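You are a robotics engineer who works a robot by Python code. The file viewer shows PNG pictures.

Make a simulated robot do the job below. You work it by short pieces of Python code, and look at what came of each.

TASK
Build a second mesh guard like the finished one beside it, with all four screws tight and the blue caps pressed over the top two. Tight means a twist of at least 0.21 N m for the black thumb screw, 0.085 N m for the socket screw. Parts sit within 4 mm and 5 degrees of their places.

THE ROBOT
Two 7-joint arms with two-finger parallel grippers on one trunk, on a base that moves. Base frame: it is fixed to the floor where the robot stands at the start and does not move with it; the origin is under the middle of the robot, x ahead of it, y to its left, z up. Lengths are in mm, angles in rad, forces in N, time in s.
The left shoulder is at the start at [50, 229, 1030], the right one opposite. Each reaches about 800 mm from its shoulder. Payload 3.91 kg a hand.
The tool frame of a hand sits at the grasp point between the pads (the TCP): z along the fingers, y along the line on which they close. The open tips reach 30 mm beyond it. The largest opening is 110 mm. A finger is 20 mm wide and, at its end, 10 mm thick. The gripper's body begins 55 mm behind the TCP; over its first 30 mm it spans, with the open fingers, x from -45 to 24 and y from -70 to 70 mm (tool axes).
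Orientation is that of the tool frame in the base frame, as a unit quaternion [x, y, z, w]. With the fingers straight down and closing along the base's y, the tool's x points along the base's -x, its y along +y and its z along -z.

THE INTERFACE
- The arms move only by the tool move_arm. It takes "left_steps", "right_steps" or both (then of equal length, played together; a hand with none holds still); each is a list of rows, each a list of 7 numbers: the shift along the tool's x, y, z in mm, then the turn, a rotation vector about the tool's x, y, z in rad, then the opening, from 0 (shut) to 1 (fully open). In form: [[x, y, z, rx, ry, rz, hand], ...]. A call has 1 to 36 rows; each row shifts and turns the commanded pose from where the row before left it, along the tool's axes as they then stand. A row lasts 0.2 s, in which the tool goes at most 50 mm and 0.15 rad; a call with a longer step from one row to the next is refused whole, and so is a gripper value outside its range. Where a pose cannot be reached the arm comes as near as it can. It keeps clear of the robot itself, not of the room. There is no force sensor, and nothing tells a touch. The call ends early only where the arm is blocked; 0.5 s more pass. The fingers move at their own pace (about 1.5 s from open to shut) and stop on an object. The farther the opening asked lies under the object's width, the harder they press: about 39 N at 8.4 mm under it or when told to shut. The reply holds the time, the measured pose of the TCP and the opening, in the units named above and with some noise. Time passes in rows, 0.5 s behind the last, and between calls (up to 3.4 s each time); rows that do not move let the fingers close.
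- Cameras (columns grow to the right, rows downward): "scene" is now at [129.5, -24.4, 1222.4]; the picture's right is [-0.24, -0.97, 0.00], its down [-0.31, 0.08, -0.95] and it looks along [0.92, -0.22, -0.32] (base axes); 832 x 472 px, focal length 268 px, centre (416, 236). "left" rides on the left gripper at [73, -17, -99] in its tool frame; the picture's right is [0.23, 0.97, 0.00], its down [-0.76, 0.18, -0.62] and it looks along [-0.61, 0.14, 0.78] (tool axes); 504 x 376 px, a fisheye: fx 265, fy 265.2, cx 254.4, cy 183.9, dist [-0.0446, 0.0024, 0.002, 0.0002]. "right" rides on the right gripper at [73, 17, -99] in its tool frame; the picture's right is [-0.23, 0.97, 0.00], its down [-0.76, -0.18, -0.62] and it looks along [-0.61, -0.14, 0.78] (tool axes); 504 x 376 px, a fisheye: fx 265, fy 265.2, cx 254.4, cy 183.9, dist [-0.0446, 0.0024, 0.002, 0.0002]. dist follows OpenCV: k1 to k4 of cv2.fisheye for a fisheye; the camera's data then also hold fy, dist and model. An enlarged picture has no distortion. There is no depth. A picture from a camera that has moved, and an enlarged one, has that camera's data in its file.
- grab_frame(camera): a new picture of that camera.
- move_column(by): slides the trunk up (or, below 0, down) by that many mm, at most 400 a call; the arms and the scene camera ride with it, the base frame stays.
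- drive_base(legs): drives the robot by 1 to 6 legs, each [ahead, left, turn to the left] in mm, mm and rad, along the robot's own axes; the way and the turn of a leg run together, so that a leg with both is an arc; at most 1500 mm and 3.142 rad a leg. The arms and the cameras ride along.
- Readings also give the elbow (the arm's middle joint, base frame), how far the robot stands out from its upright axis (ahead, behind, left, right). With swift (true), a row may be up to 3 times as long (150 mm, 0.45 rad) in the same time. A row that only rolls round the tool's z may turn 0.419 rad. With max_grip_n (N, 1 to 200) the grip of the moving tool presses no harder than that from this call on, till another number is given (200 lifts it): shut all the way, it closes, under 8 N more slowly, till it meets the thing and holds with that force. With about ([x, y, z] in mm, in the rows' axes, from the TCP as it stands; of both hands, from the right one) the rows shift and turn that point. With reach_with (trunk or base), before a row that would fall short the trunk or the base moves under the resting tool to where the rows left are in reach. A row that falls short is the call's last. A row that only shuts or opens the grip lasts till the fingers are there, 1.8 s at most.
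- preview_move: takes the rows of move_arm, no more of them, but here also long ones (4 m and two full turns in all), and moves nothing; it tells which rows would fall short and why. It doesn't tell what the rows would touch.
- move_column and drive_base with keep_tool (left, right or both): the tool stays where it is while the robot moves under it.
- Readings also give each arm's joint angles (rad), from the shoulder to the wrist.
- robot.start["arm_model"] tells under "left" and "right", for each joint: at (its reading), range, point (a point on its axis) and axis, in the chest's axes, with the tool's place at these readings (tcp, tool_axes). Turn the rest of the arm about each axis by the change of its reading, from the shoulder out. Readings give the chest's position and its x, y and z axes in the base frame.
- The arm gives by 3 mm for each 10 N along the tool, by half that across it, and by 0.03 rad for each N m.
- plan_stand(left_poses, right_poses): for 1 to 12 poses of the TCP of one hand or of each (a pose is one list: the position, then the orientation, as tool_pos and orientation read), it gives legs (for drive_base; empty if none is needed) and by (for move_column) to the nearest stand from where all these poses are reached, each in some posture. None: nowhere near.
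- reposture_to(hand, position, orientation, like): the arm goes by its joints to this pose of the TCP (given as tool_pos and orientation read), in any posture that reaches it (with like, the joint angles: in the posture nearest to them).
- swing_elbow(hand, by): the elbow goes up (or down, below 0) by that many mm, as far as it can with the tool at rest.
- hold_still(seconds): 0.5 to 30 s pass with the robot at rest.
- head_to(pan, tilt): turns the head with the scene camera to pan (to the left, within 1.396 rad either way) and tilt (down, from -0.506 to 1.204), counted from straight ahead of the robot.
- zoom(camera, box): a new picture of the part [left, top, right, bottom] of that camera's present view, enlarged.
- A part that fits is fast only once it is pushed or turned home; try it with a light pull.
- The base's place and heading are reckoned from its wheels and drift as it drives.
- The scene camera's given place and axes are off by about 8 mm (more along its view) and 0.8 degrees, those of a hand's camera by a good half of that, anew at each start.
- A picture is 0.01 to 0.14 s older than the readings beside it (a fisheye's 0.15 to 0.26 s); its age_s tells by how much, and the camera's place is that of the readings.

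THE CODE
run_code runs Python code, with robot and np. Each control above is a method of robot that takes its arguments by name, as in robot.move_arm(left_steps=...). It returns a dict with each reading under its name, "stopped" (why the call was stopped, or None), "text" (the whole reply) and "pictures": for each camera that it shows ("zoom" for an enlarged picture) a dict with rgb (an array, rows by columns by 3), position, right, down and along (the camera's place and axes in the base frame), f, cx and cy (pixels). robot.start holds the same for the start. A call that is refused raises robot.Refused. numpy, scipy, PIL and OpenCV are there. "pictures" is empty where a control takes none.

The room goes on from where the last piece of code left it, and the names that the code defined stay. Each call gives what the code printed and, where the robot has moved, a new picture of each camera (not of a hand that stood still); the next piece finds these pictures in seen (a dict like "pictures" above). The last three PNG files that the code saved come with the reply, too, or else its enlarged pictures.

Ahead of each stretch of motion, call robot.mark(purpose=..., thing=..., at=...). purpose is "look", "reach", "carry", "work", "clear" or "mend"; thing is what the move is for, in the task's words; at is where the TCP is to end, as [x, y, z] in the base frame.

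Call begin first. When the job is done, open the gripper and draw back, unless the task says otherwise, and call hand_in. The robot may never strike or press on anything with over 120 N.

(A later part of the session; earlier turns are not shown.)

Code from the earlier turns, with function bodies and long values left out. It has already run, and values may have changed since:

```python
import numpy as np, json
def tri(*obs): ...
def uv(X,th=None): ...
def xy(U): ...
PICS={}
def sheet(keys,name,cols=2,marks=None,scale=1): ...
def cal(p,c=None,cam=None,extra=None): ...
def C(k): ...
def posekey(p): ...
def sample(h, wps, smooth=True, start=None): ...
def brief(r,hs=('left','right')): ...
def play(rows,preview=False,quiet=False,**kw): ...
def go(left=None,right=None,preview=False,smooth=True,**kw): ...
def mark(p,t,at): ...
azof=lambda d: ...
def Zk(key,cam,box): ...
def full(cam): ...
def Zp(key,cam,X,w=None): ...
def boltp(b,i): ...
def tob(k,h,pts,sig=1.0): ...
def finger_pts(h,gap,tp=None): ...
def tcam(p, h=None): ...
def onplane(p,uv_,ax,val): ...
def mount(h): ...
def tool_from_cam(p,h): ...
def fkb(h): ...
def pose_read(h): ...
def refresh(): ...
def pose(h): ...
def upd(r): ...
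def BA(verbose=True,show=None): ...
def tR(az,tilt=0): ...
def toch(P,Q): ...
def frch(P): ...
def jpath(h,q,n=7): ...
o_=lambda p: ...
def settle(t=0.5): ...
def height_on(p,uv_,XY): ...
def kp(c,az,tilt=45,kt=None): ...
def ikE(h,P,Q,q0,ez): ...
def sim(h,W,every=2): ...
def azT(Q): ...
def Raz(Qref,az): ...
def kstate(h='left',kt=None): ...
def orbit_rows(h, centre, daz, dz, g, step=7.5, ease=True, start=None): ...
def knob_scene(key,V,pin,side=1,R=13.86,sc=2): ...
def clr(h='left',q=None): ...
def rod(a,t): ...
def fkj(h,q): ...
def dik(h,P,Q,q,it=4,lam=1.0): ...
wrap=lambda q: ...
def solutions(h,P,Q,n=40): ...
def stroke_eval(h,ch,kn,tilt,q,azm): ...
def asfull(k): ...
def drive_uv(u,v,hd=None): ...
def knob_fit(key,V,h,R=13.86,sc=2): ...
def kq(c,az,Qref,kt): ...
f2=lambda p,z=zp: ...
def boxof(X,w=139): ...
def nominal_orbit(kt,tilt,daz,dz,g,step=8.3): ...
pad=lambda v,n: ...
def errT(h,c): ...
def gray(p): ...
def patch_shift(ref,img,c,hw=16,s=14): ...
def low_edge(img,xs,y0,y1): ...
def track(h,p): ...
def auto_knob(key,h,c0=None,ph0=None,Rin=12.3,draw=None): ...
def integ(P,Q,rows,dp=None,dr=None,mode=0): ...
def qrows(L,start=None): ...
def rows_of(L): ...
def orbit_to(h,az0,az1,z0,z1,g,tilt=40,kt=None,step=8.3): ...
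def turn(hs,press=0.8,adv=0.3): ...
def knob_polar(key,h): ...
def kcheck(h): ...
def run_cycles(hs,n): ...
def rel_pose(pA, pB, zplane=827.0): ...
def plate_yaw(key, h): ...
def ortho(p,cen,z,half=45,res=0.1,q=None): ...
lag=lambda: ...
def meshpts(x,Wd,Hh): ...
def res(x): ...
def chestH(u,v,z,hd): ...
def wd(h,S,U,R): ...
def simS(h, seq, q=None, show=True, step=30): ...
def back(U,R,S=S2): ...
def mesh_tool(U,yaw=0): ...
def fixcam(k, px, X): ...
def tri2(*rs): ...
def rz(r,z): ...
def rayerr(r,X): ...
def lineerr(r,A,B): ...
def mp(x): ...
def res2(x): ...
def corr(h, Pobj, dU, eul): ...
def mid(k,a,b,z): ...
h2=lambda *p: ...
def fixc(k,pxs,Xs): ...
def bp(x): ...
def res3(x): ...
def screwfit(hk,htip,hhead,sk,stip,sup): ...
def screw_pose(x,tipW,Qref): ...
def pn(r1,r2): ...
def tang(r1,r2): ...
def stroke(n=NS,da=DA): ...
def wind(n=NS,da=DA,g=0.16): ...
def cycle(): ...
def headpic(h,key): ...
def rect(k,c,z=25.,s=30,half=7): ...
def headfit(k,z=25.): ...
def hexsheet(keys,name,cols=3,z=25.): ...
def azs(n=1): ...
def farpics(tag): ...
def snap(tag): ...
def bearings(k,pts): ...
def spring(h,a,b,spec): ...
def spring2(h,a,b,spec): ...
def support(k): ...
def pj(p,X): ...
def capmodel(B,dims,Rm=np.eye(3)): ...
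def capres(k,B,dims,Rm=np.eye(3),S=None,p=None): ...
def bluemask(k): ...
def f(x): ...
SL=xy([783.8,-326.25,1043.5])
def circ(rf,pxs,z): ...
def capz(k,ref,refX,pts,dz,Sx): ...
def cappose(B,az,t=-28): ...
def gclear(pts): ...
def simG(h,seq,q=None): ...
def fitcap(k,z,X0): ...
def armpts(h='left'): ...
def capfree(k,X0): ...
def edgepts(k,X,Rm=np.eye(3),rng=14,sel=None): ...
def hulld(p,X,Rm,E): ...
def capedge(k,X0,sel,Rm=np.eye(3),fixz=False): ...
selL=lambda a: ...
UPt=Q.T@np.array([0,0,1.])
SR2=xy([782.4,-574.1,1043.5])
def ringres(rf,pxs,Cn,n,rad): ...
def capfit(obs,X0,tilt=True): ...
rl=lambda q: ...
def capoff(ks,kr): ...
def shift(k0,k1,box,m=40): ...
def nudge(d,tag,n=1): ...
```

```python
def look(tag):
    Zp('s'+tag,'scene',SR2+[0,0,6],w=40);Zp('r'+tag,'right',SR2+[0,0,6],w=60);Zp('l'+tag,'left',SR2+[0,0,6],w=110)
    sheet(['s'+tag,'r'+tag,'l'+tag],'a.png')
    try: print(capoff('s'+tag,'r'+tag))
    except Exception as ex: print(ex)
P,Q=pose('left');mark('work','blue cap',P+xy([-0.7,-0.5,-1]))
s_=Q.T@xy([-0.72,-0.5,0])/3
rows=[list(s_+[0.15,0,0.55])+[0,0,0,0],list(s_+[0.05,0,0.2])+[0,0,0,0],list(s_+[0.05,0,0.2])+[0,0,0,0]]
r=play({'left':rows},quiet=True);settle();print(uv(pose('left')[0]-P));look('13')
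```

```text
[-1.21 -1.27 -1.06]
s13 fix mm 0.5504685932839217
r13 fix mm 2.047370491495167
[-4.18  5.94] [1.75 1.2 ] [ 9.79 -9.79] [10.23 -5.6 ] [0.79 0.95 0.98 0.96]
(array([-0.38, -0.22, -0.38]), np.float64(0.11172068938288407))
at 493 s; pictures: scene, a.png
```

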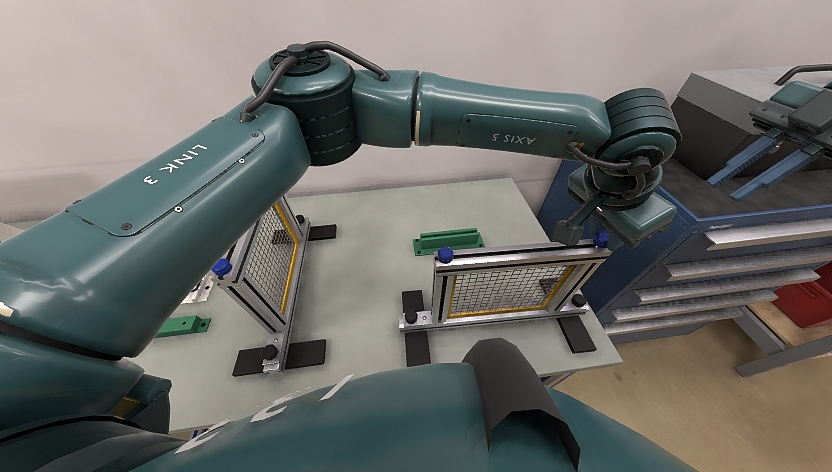

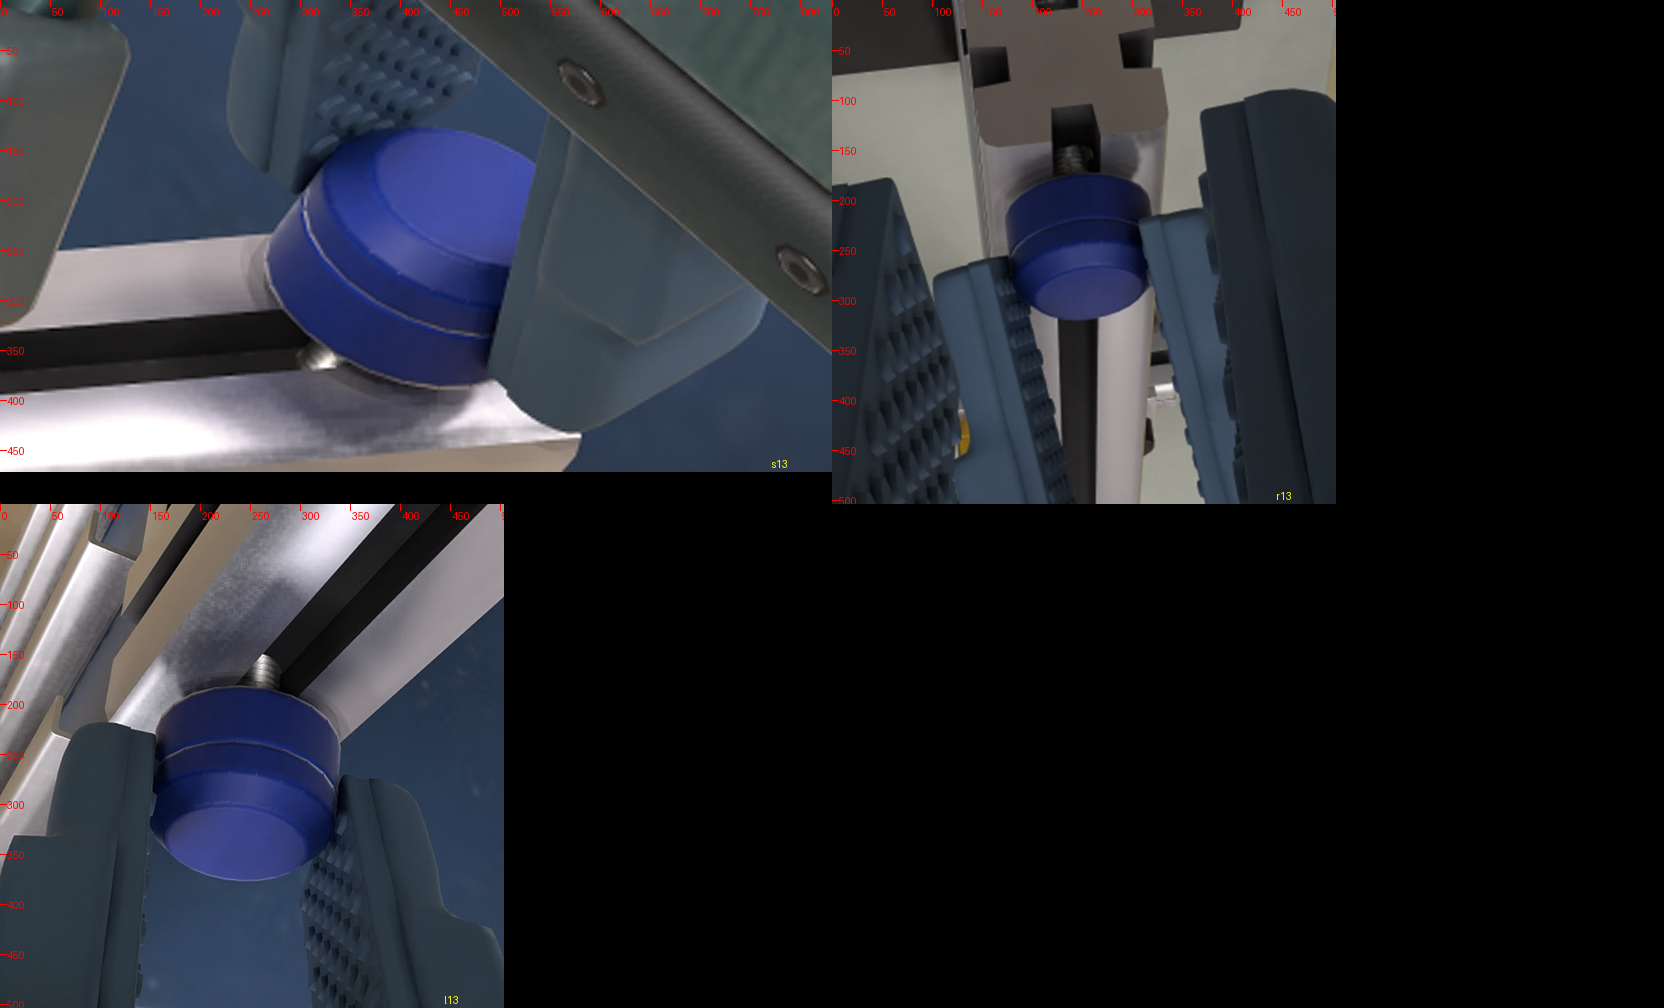

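```python
P,Q=pose('left');mark('work','blue cap',P+xy([0.15,0.1,-5]))
s_=Q.T@xy([0.15,0.1,-4.8])/3
rows=[list(s_)+[0,0,0,0]]*3+[[0.6,0,2.2,0,0,0,0]]
r=play({'left':rows},quiet=True);settle();print(uv(pose('left')[0]-P));look('14')
sheet(['s14'],'b.png',cols=1,scale=2);sheet(['r14'],'c.png',cols=1,scale=2)
```

```text
[-0.52  1.02 -2.4 ]
s14 fix mm 0.4221748622265995
r14 fix mm 3.0299610130988586
[-22.46  27.25] [-0.3   1.56] [ -0.71 -19.11] [-0.59 -0.97] [0.7  0.5  0.96 0.97]
(array([-0.76,  0.29, -3.16]), np.float64(0.1044617072129009))
at 495 s; pictures: scene, a.png, b.png, c.png
```

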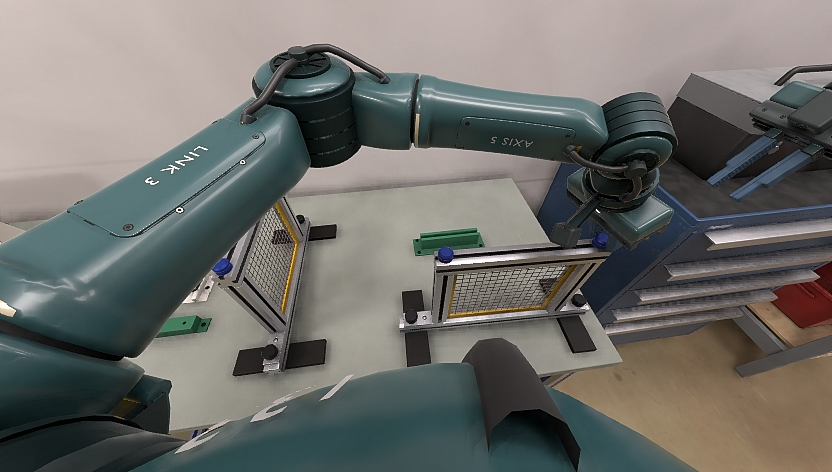

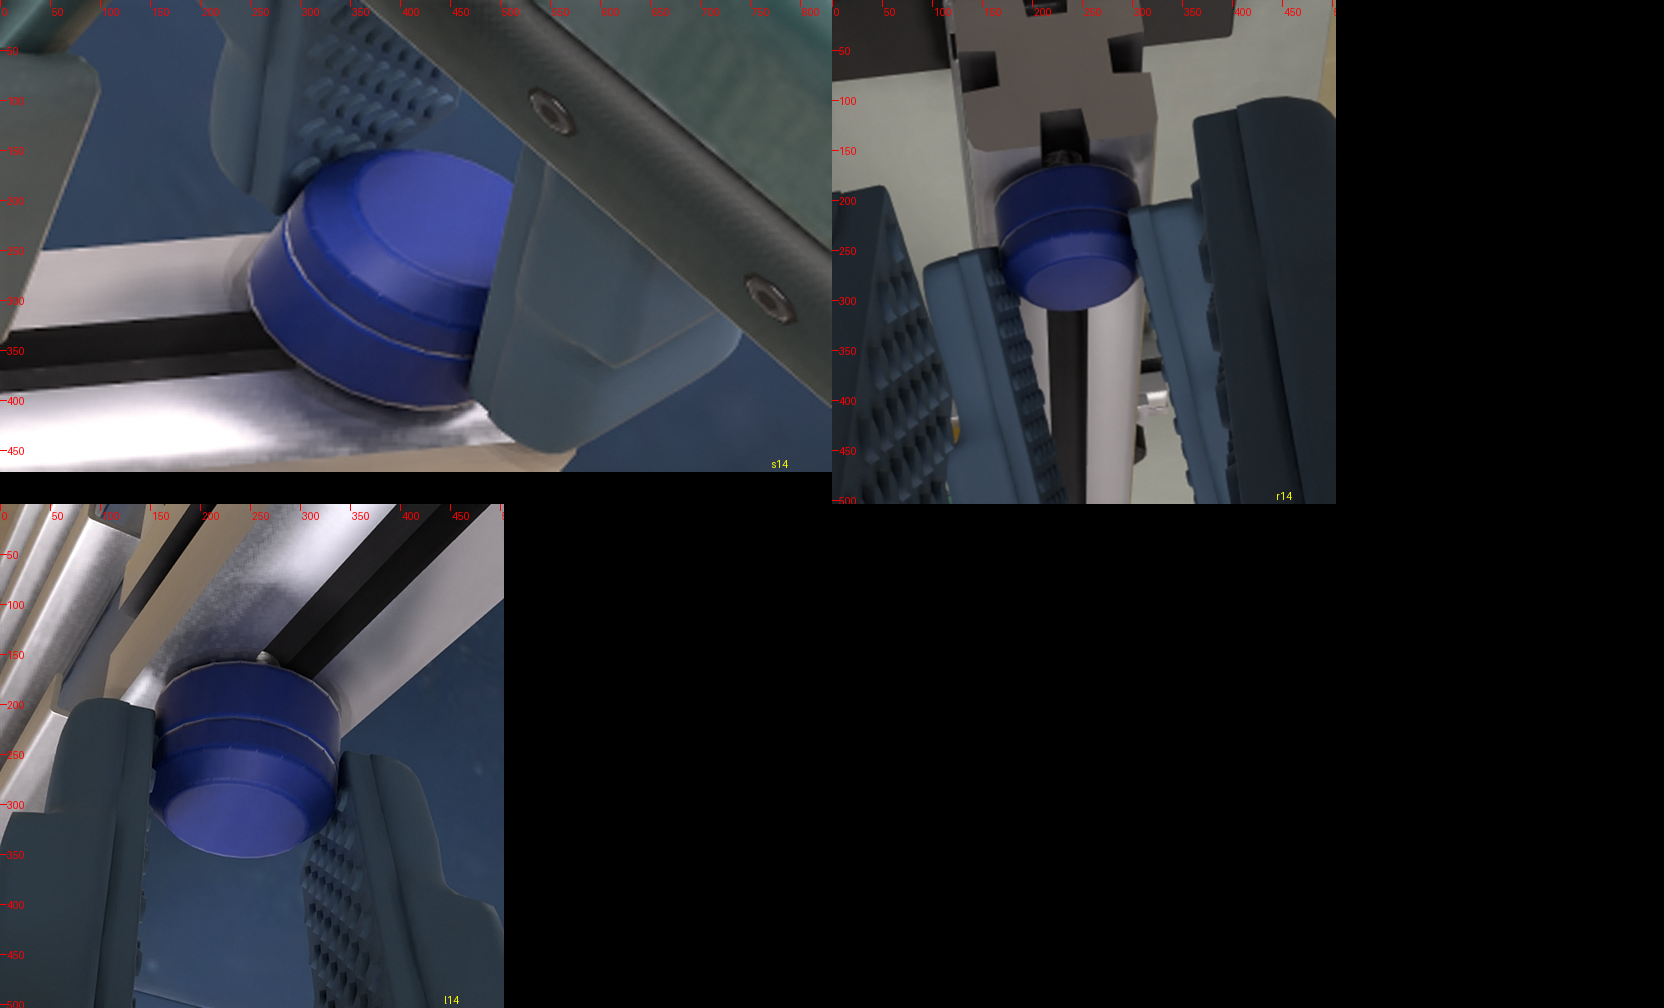

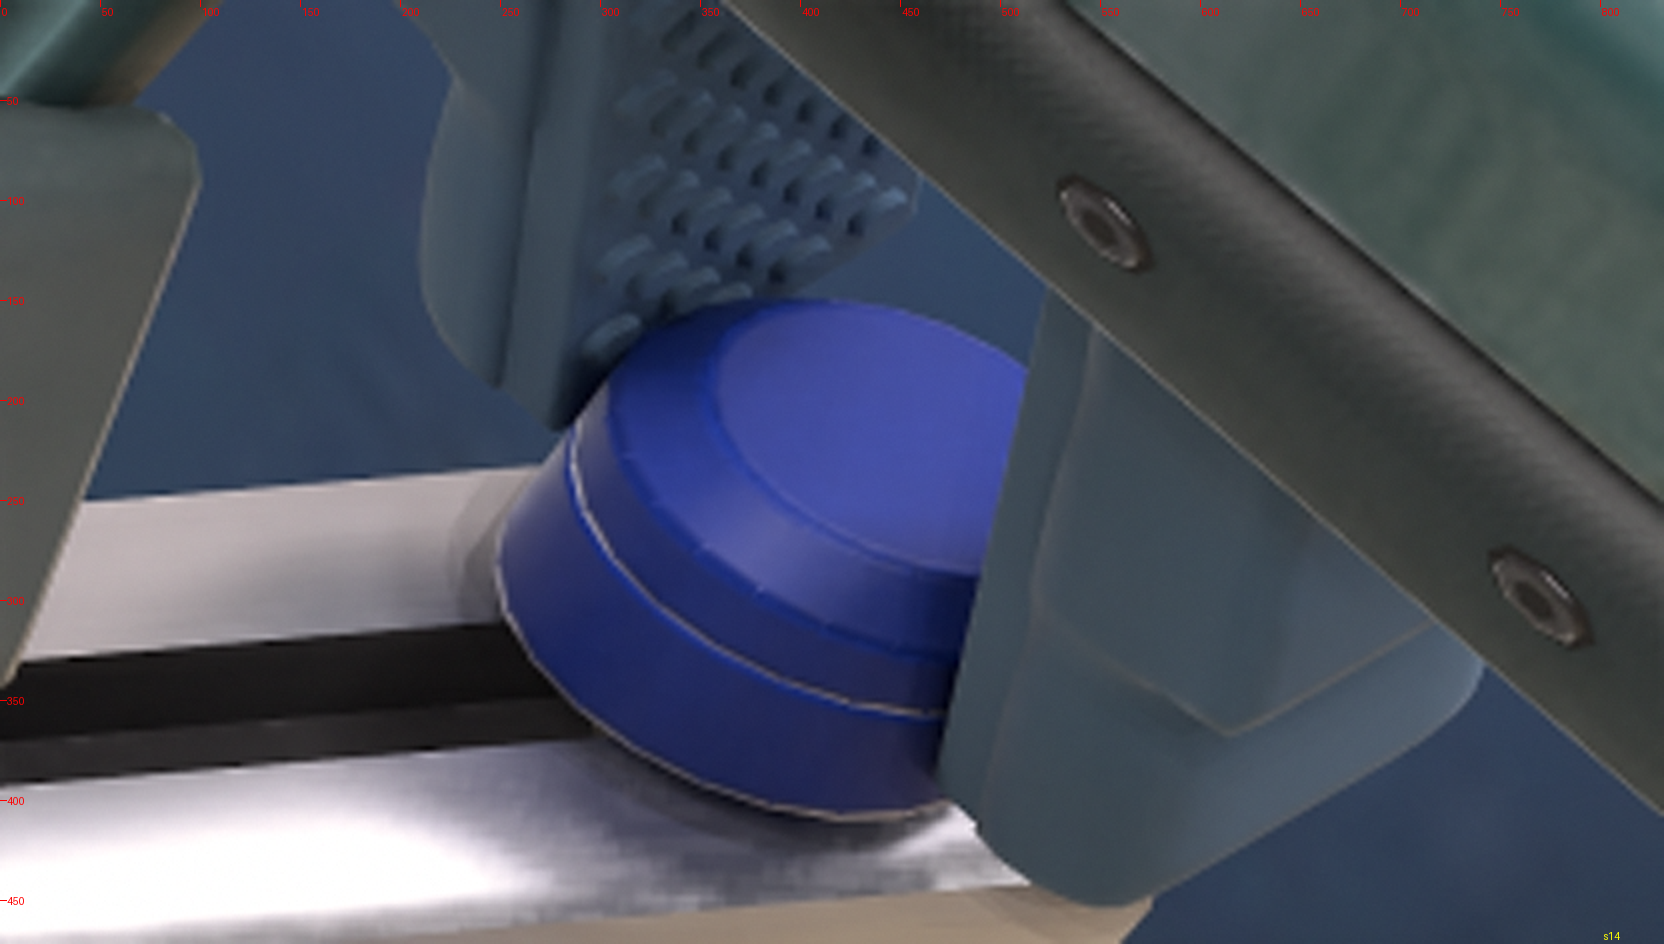

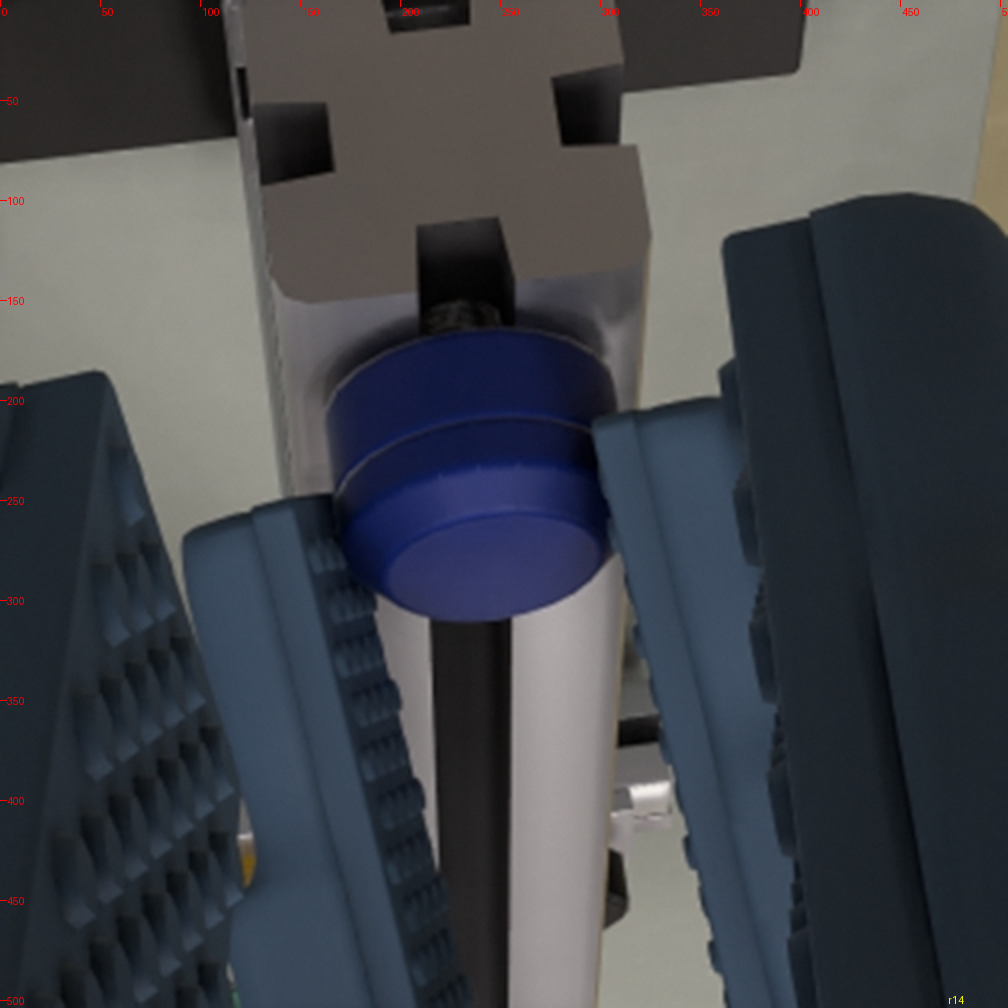

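```python
P,Q=pose('left');mark('work','blue cap',P+xy([0,0,-2.2]))
rows=[[0.5,0.1,2.0,0,0,0,0]]*3
r=play({'left':rows},quiet=True);settle();print(uv(pose('left')[0]-P),pose('left')[1]@UPt)
def look2(tag):
    Zp('s'+tag,'scene',SR2+[0,0,0],w=48);Zp('r'+tag,'right',SR2+[0,0,6],w=60);Zp('l'+tag,'left',SR2+[0,0,3],w=110)
    sheet(['s'+tag],'a.png',cols=1,scale=2);sheet(['r'+tag],'b.png',cols=1,scale=2);sheet(['l'+tag],'c.png',cols=1,scale=2)
    c,c3=shift('r9','r'+tag,(175,215,295,335),m=50);d,c4=shift('r9','r'+tag,(130,20,320,150));print('right cam: cap vs bar px',c-d,c3,c4)
look2('15')
```

```text
[-0.42  0.54  0.3 ] [-0.    0.01  1.  ]
right cam: cap vs bar px [  0.16 -17.75] 0.9477008 0.9598934
at 496 s; pictures: scene, a.png, b.png, c.png
```

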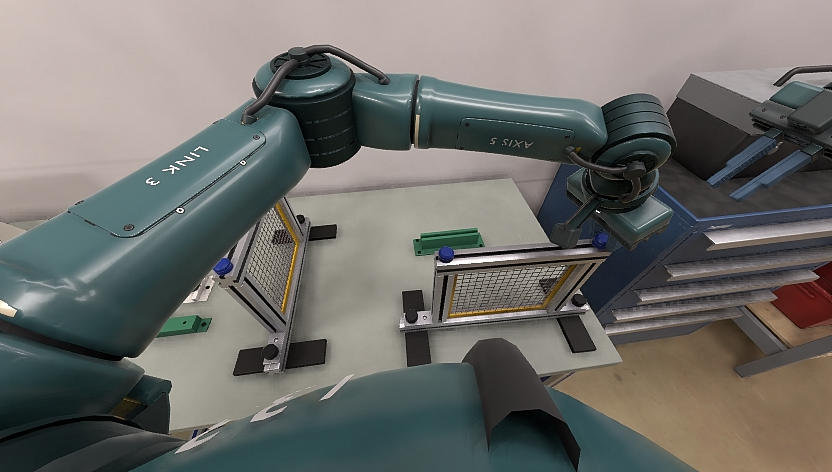

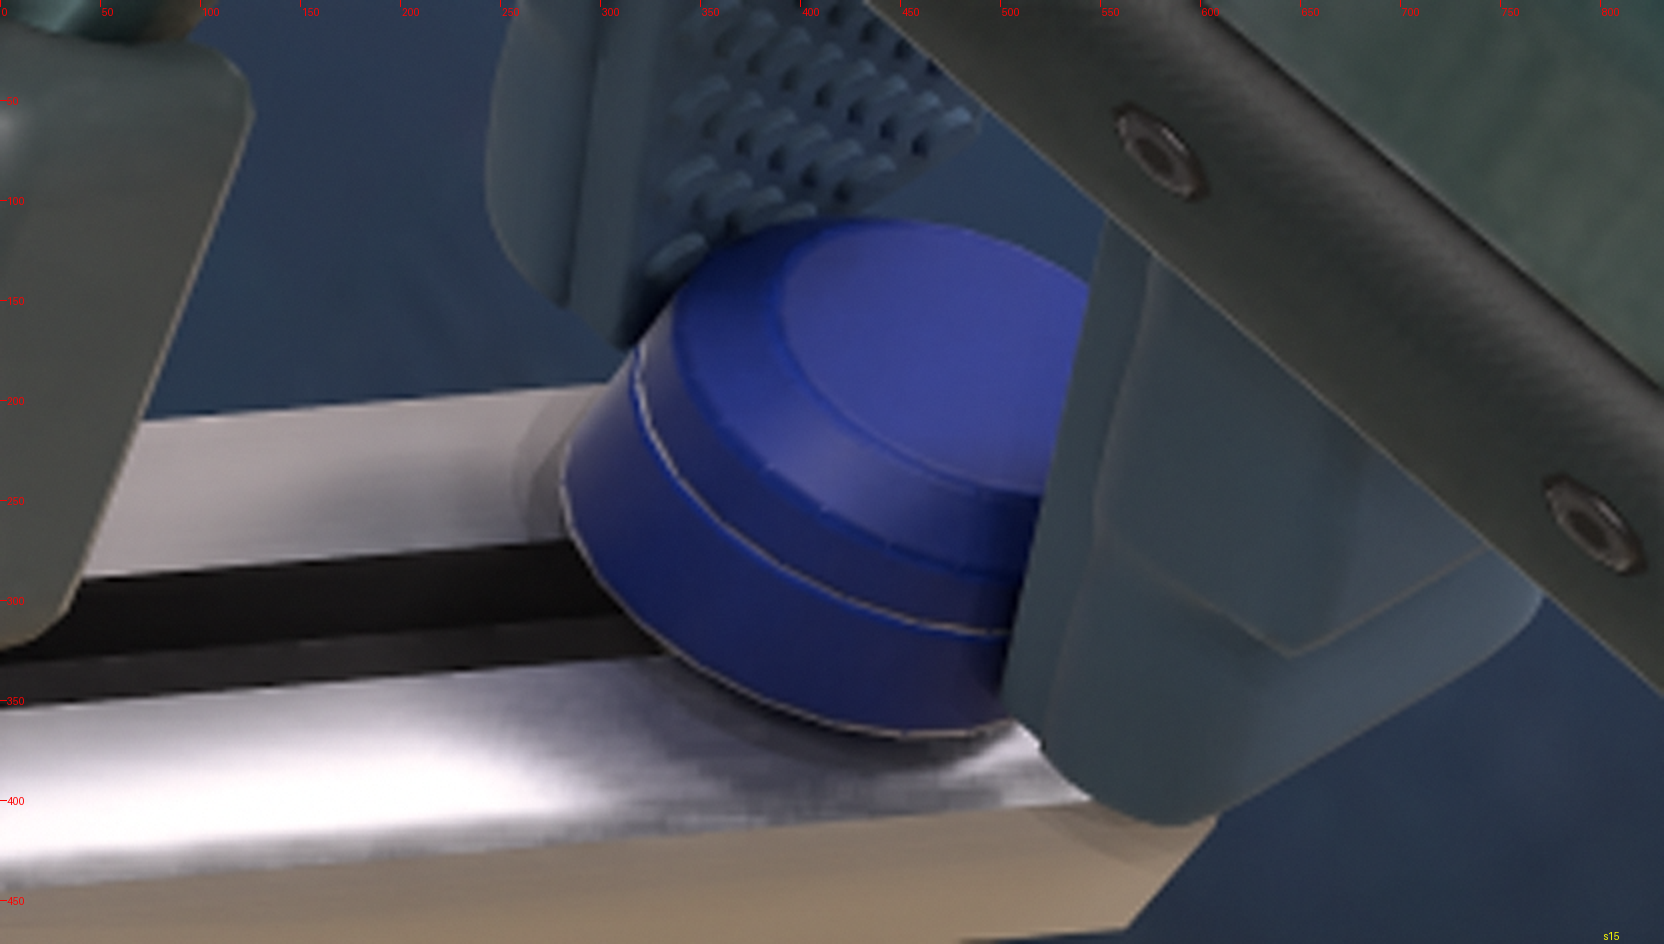

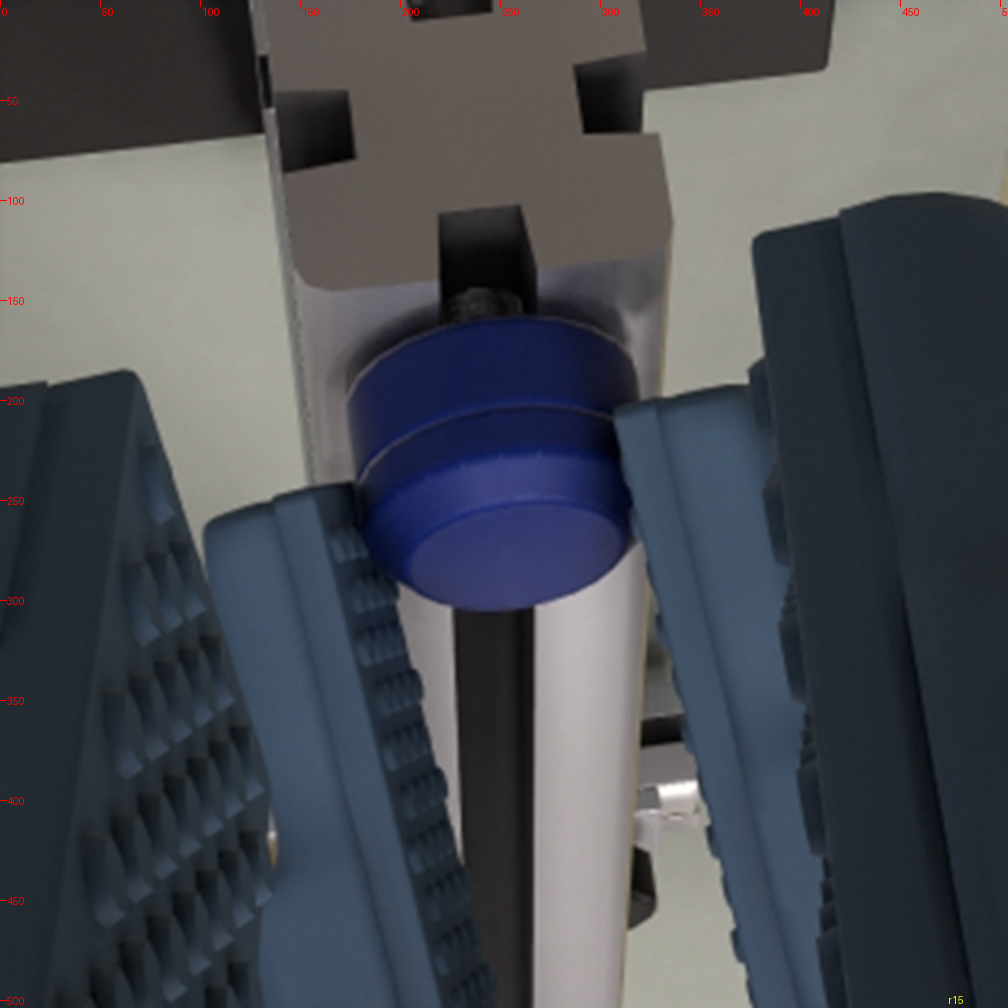

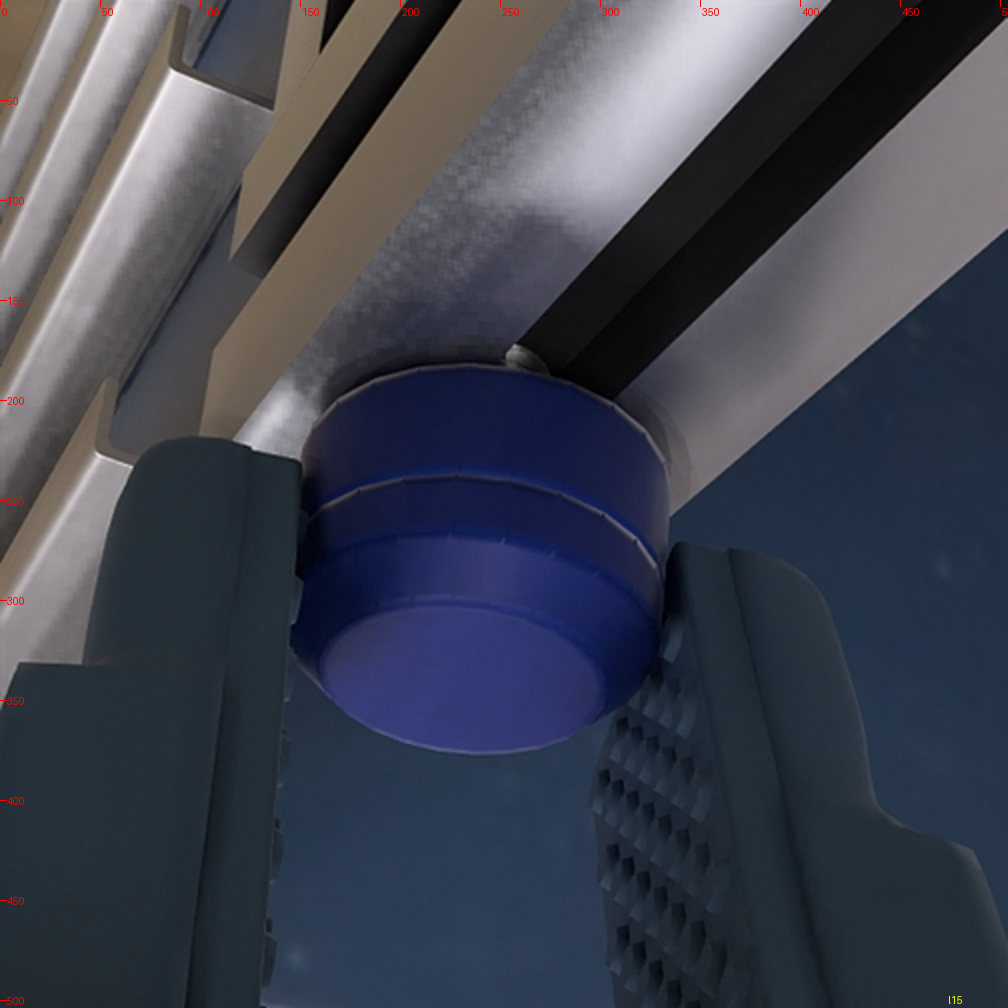

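```python
rs6=fixc('s6',[h2(833,534)],[SR2]);rr6=fixc('r6',[h2(488,464)],[SR2])
for a,b in [((1009,540),(439,314)),((1097,657),(537,301))]:
    X,e=tri2(rs6(h2(*a)),rr6(h2(*b)));print('slot corner rel head top',uv(X-SR2),e)
# s15/r15
a,c1=shift('s14','s15',(255,210,460,415),m=60);print(a,c1)
Zp('sx','scene',SL+[0,0,0],w=40);sheet(['sx'],'a.png',cols=1,scale=2)
Zp('sy','scene',xy([798,15,1043]),w=40);sheet(['sy'],'b.png',cols=1,scale=2)
print(seen['scene']['position'], uv(C('r15')['position']-SR2), uv(C('s15')['position']-SR2), uv(C('l15')['position']-SR2))
```

```text
s6 fix mm 0.42498709511499794
r6 fix mm 2.6340760279140385
slot corner rel head top [  3.01 -14.18  -5.91] [0.01, 0.01]
slot corner rel head top [ -4.71 -14.29  -5.95] [0.06, 0.06]
[ 32.25 -40.84] 0.9235373
[ 463.9 -368.6 1378. ] [  15.37 -269.97  151.63] [-245.8   317.24  329.91] [-51.23 108.15  82.51]
at 496 s; pictures: a.png, b.png
```

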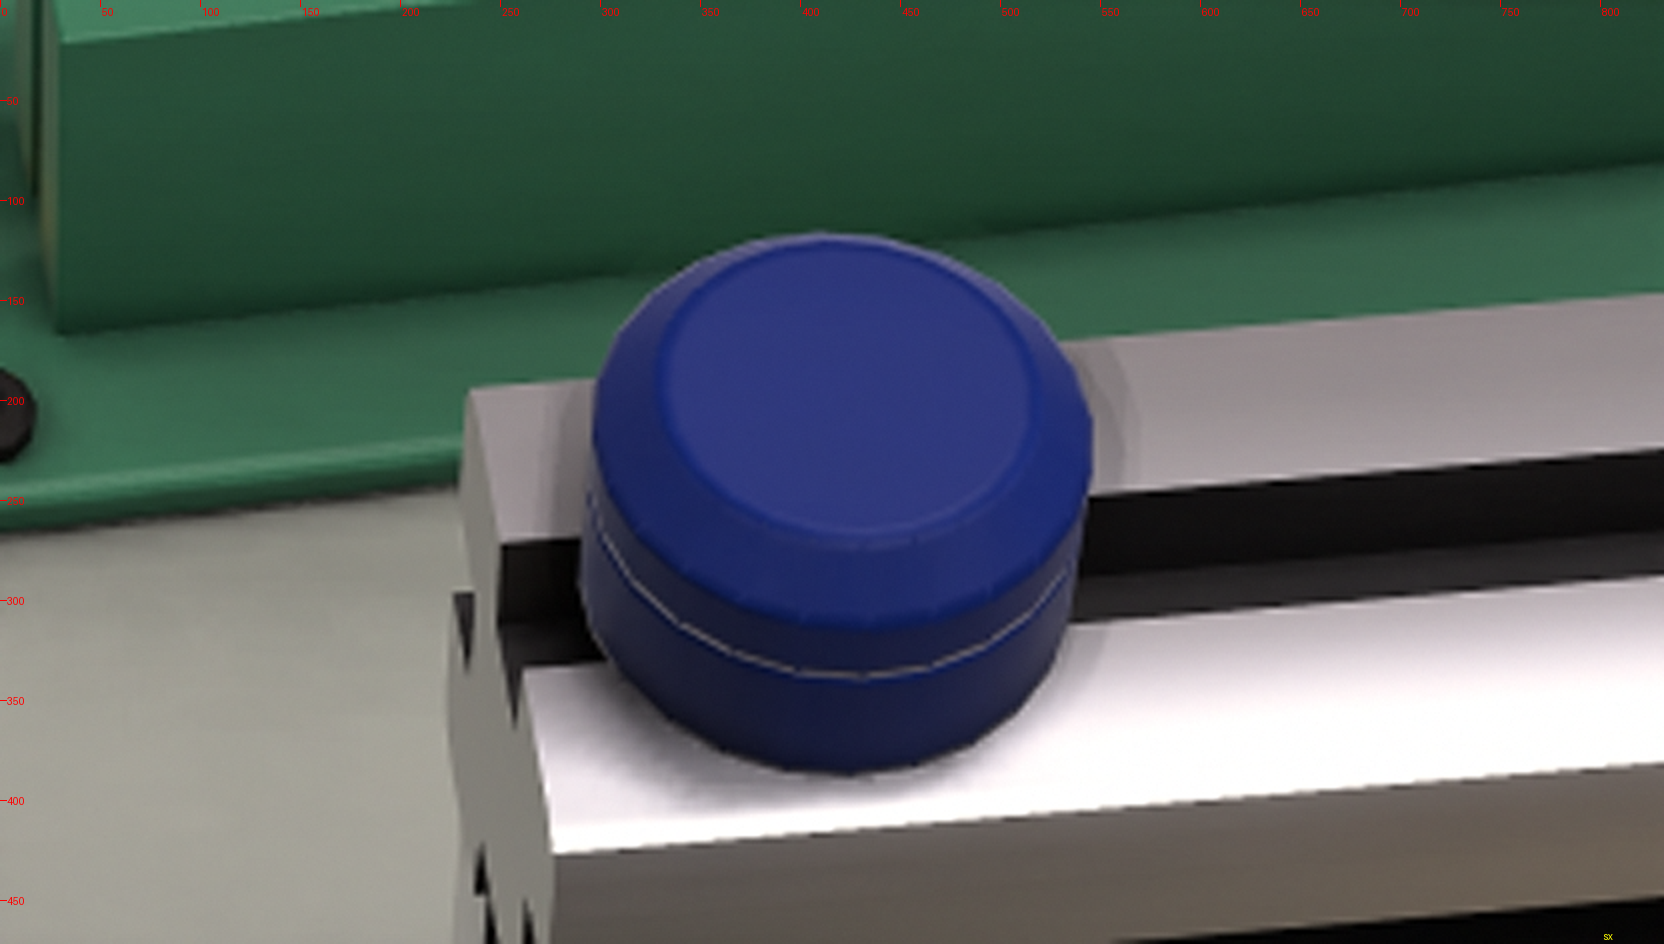

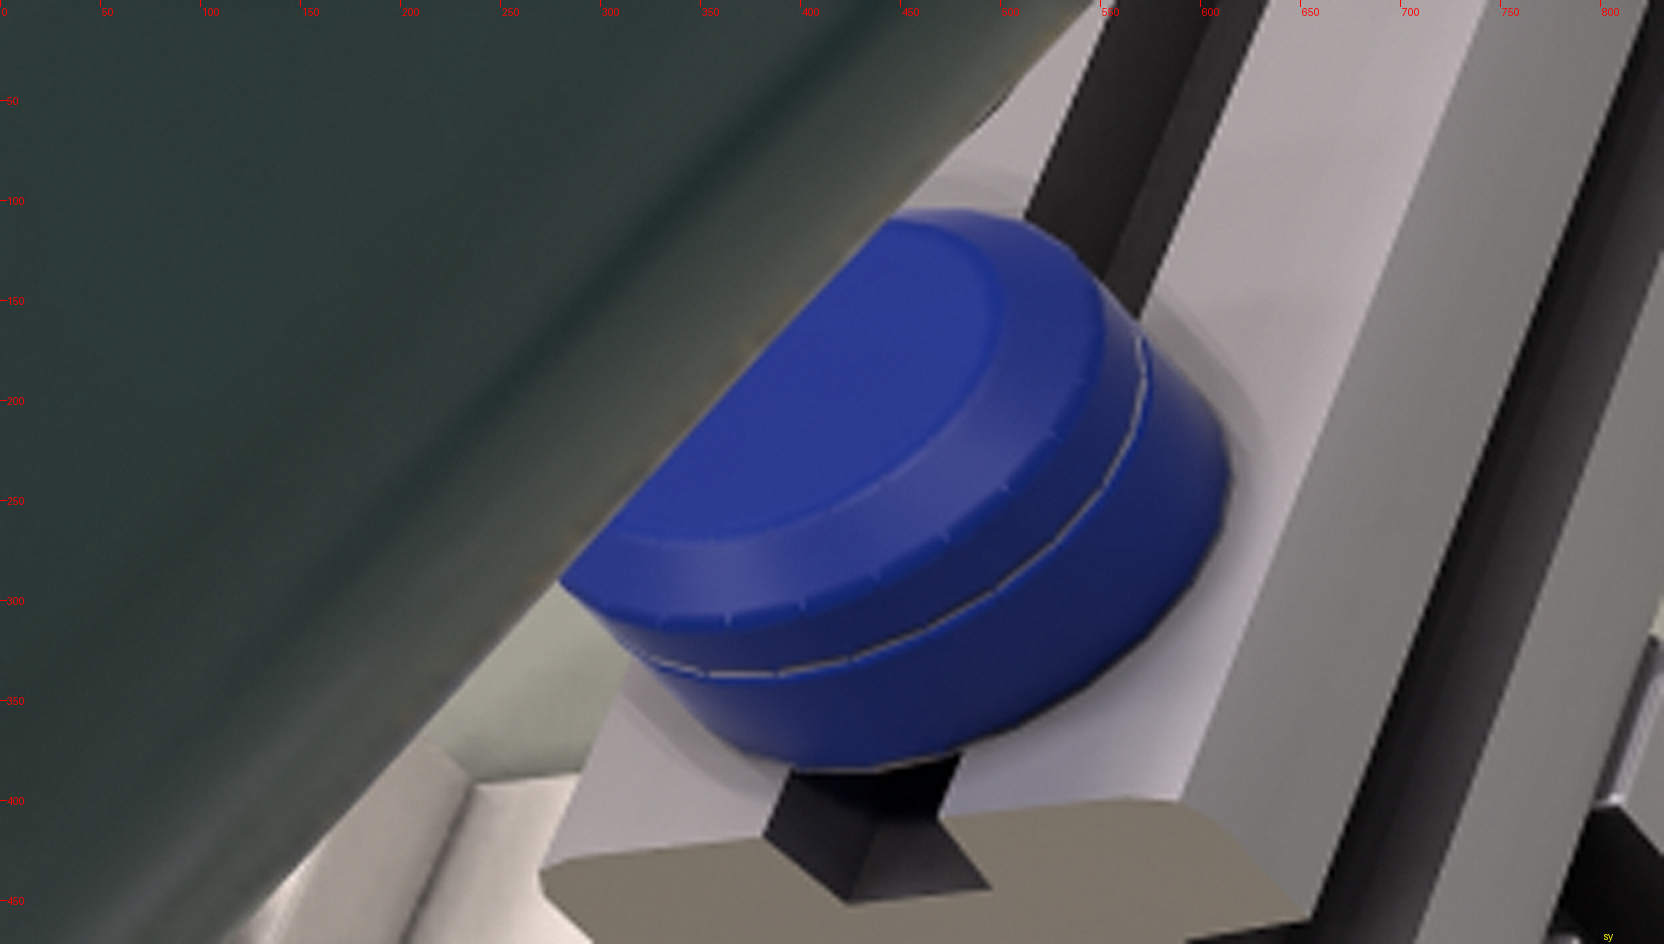

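```python
P,Q=pose('left');mark('work','blue cap',P+xy([0.7,-0.3,-0.5]))
un=np.array([-1.8,-0.3,-7.1])+Q.T@xy([0,0,2.0])
s_=Q.T@xy([0.55,-0.1,0])/2
rows=[list(un/2)+[0,0,0,0]]*2+[list(s_)+[0,0,0,0]]*2
r=play({'left':rows},quiet=True);settle();print(uv(pose('left')[0]-P),pose('left')[1]@UPt)
sb14=[(497,565),(507,610),(532,651),(569,698),(618,737),(678,773),(738,799),(799,814),(853,820),(906,816),(945,805)]
rb14=[(327,420),(336,397),(360,372),(394,351),(436,335),(478,328),(518,327),(558,335),(591,352),(609,373),(618,400)]
def capoff2(ks,kr,sbox=(548,446,578,470)):
    # tracked against s14/r14; scene reference: bar's near lower end edge and long edges
    a,c1=shift('s14',ks,(245,215,460,415),m=70);b,c2=shift('s15',ks,(530,412,612,470),m=70);c,c3=shift('r14',kr,(175,195,295,315));d,c4=shift('r14',kr,(130,20,320,140))
    b15,_=shift('s15','s9',(545,415,612,470),m=70)
    rs=fixc(ks,[h2(787.5,577)+np.array([32.25,-40.84])+[0.8,0.8]+b],[SR2]);rr=fixc(kr,[h2(466,442)+d],[SR2])
    X,n,e=capfit([(rs,[np.array(q)+2*a for q in sb14],0,11.9),(rr,[np.array(q)+2*c for q in rb14],0,11.9)],SR2,False)
    print(a,b,c,d,np.round([c1,c2,c3,c4],2));return uv(X-SR2),e
look2('16')
print(capoff2('s15','r15'));print(capoff2('s16','r16'))
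```

```text
[ 1.28  0.16 -1.54] [ 0. -0.  1.]
right cam: cap vs bar px [ -1.78 -23.4 ] 0.89286774 0.9774453
s15 fix mm 0.48106100128411144
r15 fix mm 2.6715360257275083
[ 32.27 -40.88] [-0.   -0.01] [11.1  -5.68] [10.91 -6.05] [0.92 1.   0.97 0.97]
(array([-0.88,  0.4 , -3.24]), np.float64(0.09481066237455128))
s16 fix mm 0.5156444188201784
r16 fix mm 1.9436869379804702
[ 27.07 -36.  ] [-0.03  2.05] [ 8.05 -5.05] [9.77 0.17] [0.81 0.94 0.95 0.99]
(array([-0.55,  0.12, -4.18]), np.float64(0.1252902826003902))
at 498 s; pictures: scene, a.png, b.png, c.png
```

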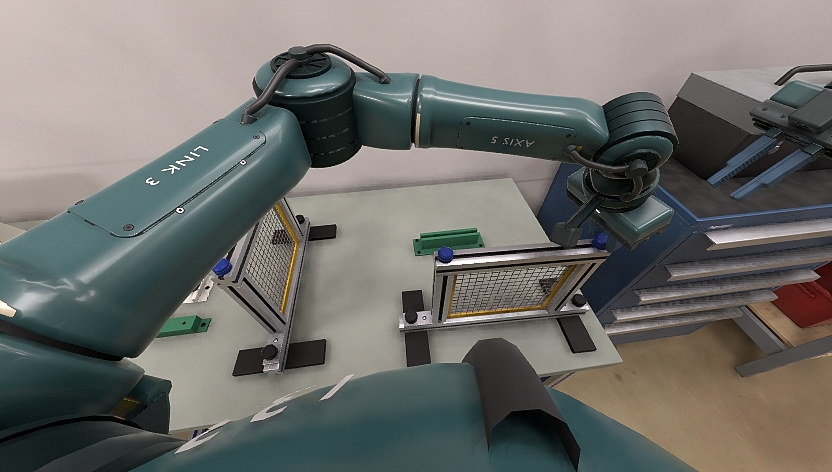

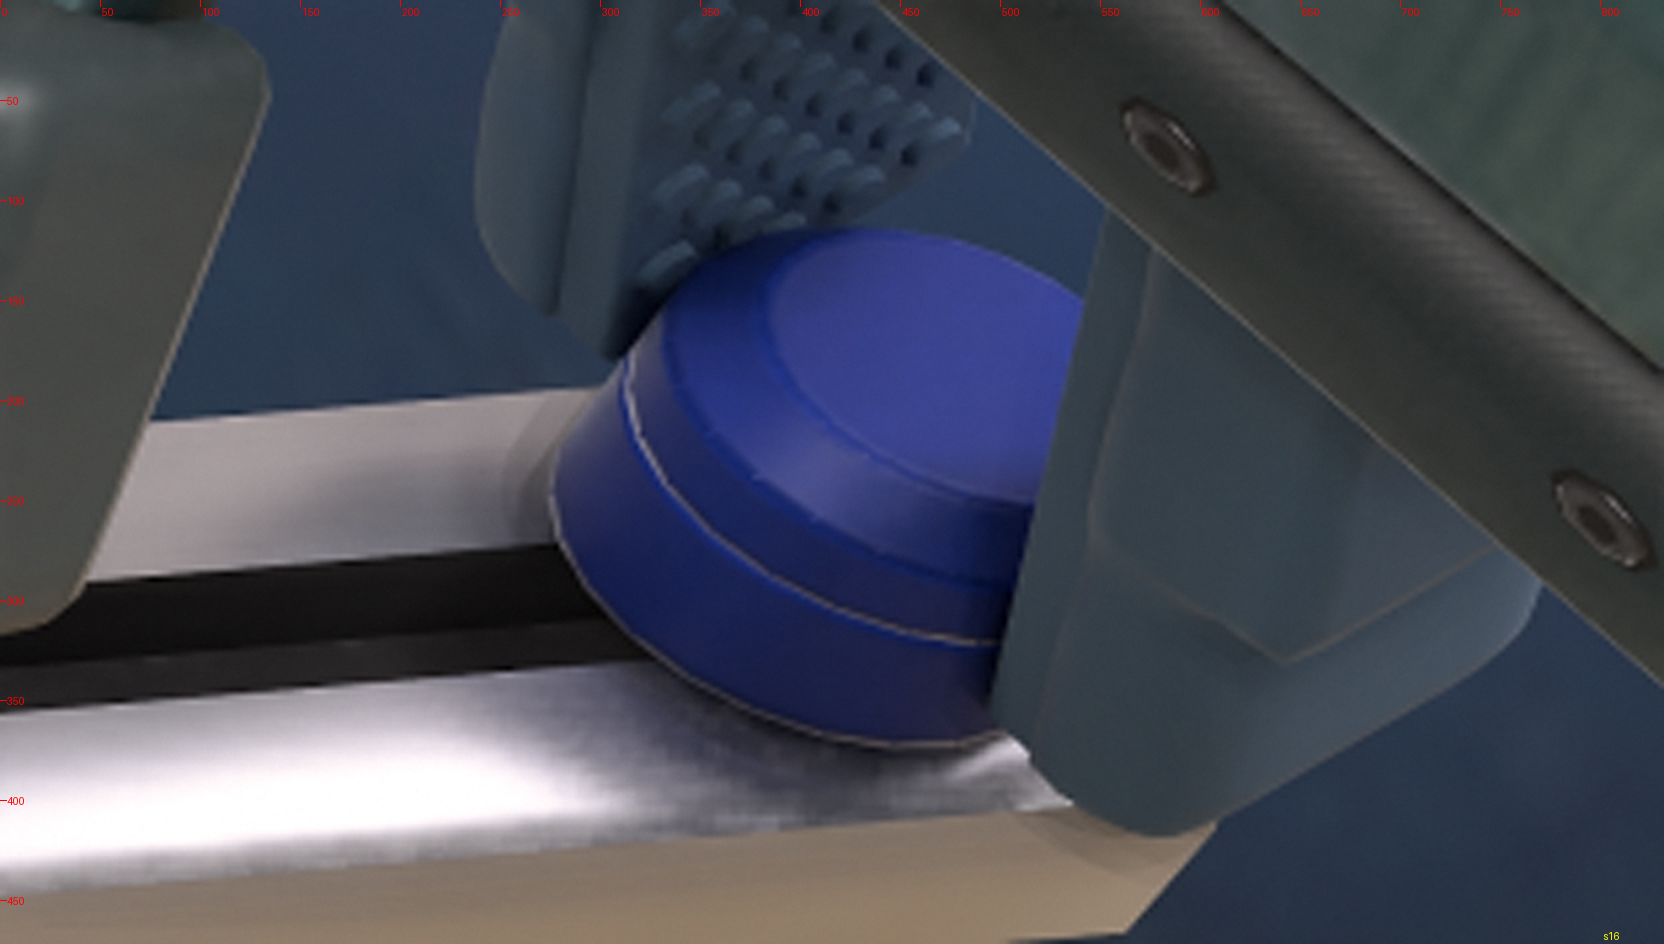

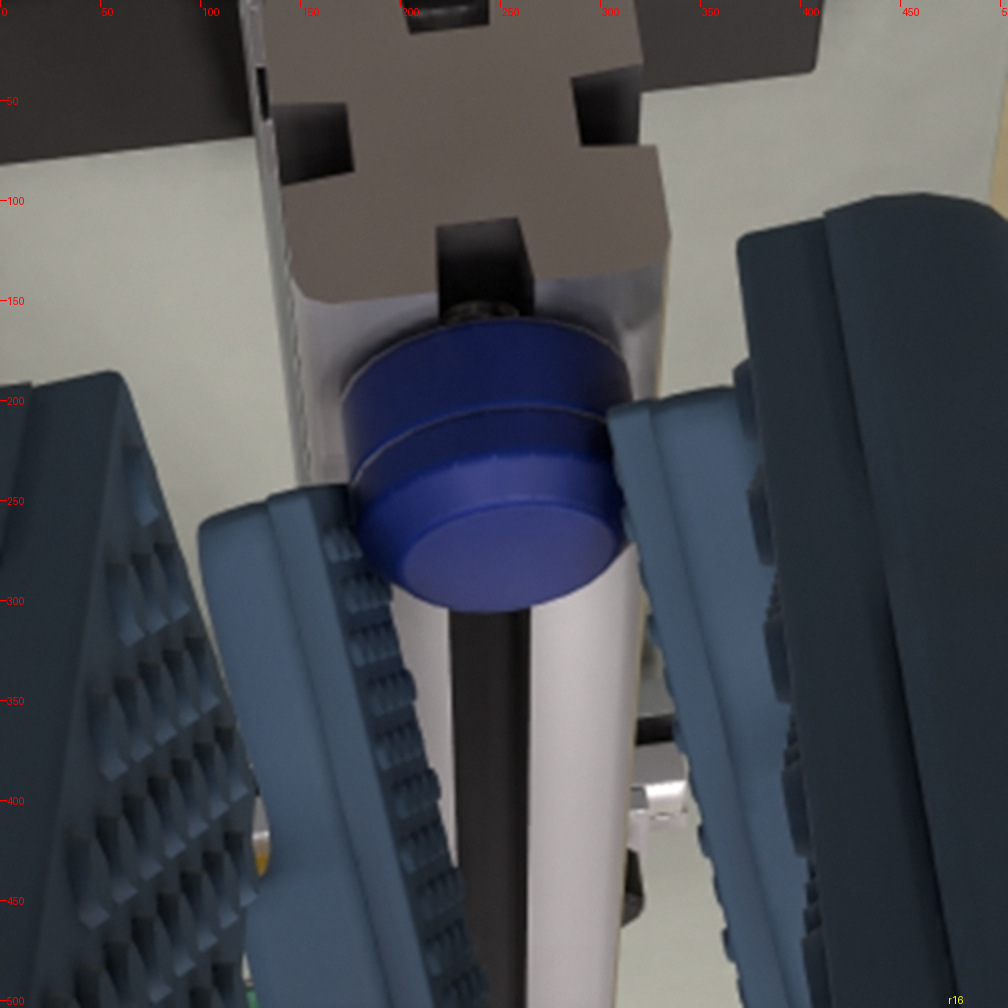

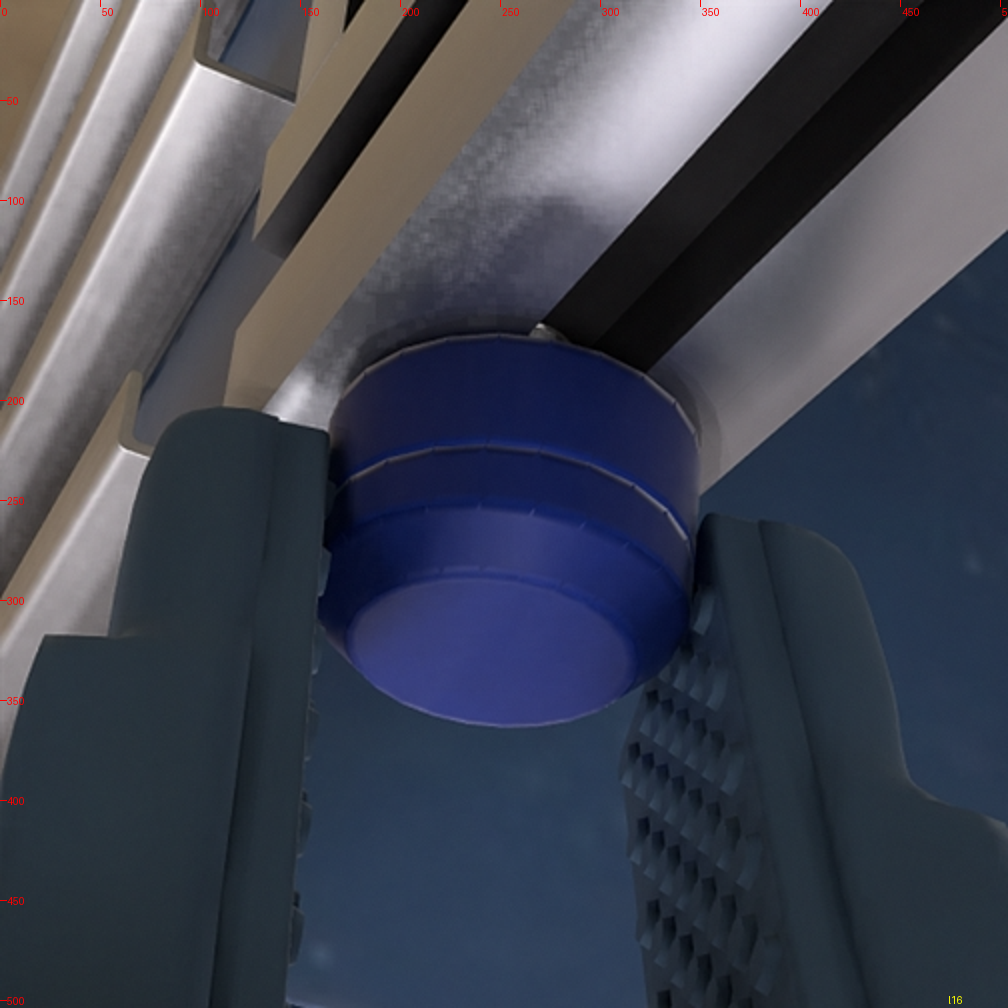

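```python
P,Q=pose('left');mark('work','blue cap',P+xy([0.3,0,-1.4]))
rows=[list(Q.T@xy([0.3,0,-0.6]))+[0,0,0,0],list(Q.T@xy([0.05,0,-0.7]))+[0,0,0,0],[0.4,0,1.6,0,0,0,0]]
r=play({'left':rows},quiet=True);settle();print(uv(pose('left')[0]-P),pose('left')[1]@UPt)
look2('17');print(capoff2('s17','r17'))
```

```text
[0.1  0.39 0.01] [0. 0. 1.]
right cam: cap vs bar px [ -1.97 -25.06] 0.8766043 0.97870904
s17 fix mm 0.4558941378446528
r17 fix mm 1.8677673323620336
[ 26.8 -34.8] [-0.64  2.09] [ 5.81 -6.83] [7.75 0.06] [0.8  0.91 0.91 0.99]
(array([-0.55, -0.01, -4.4 ]), np.float64(0.12298504560628415))
at 499 s; pictures: scene, a.png, b.png, c.png
```

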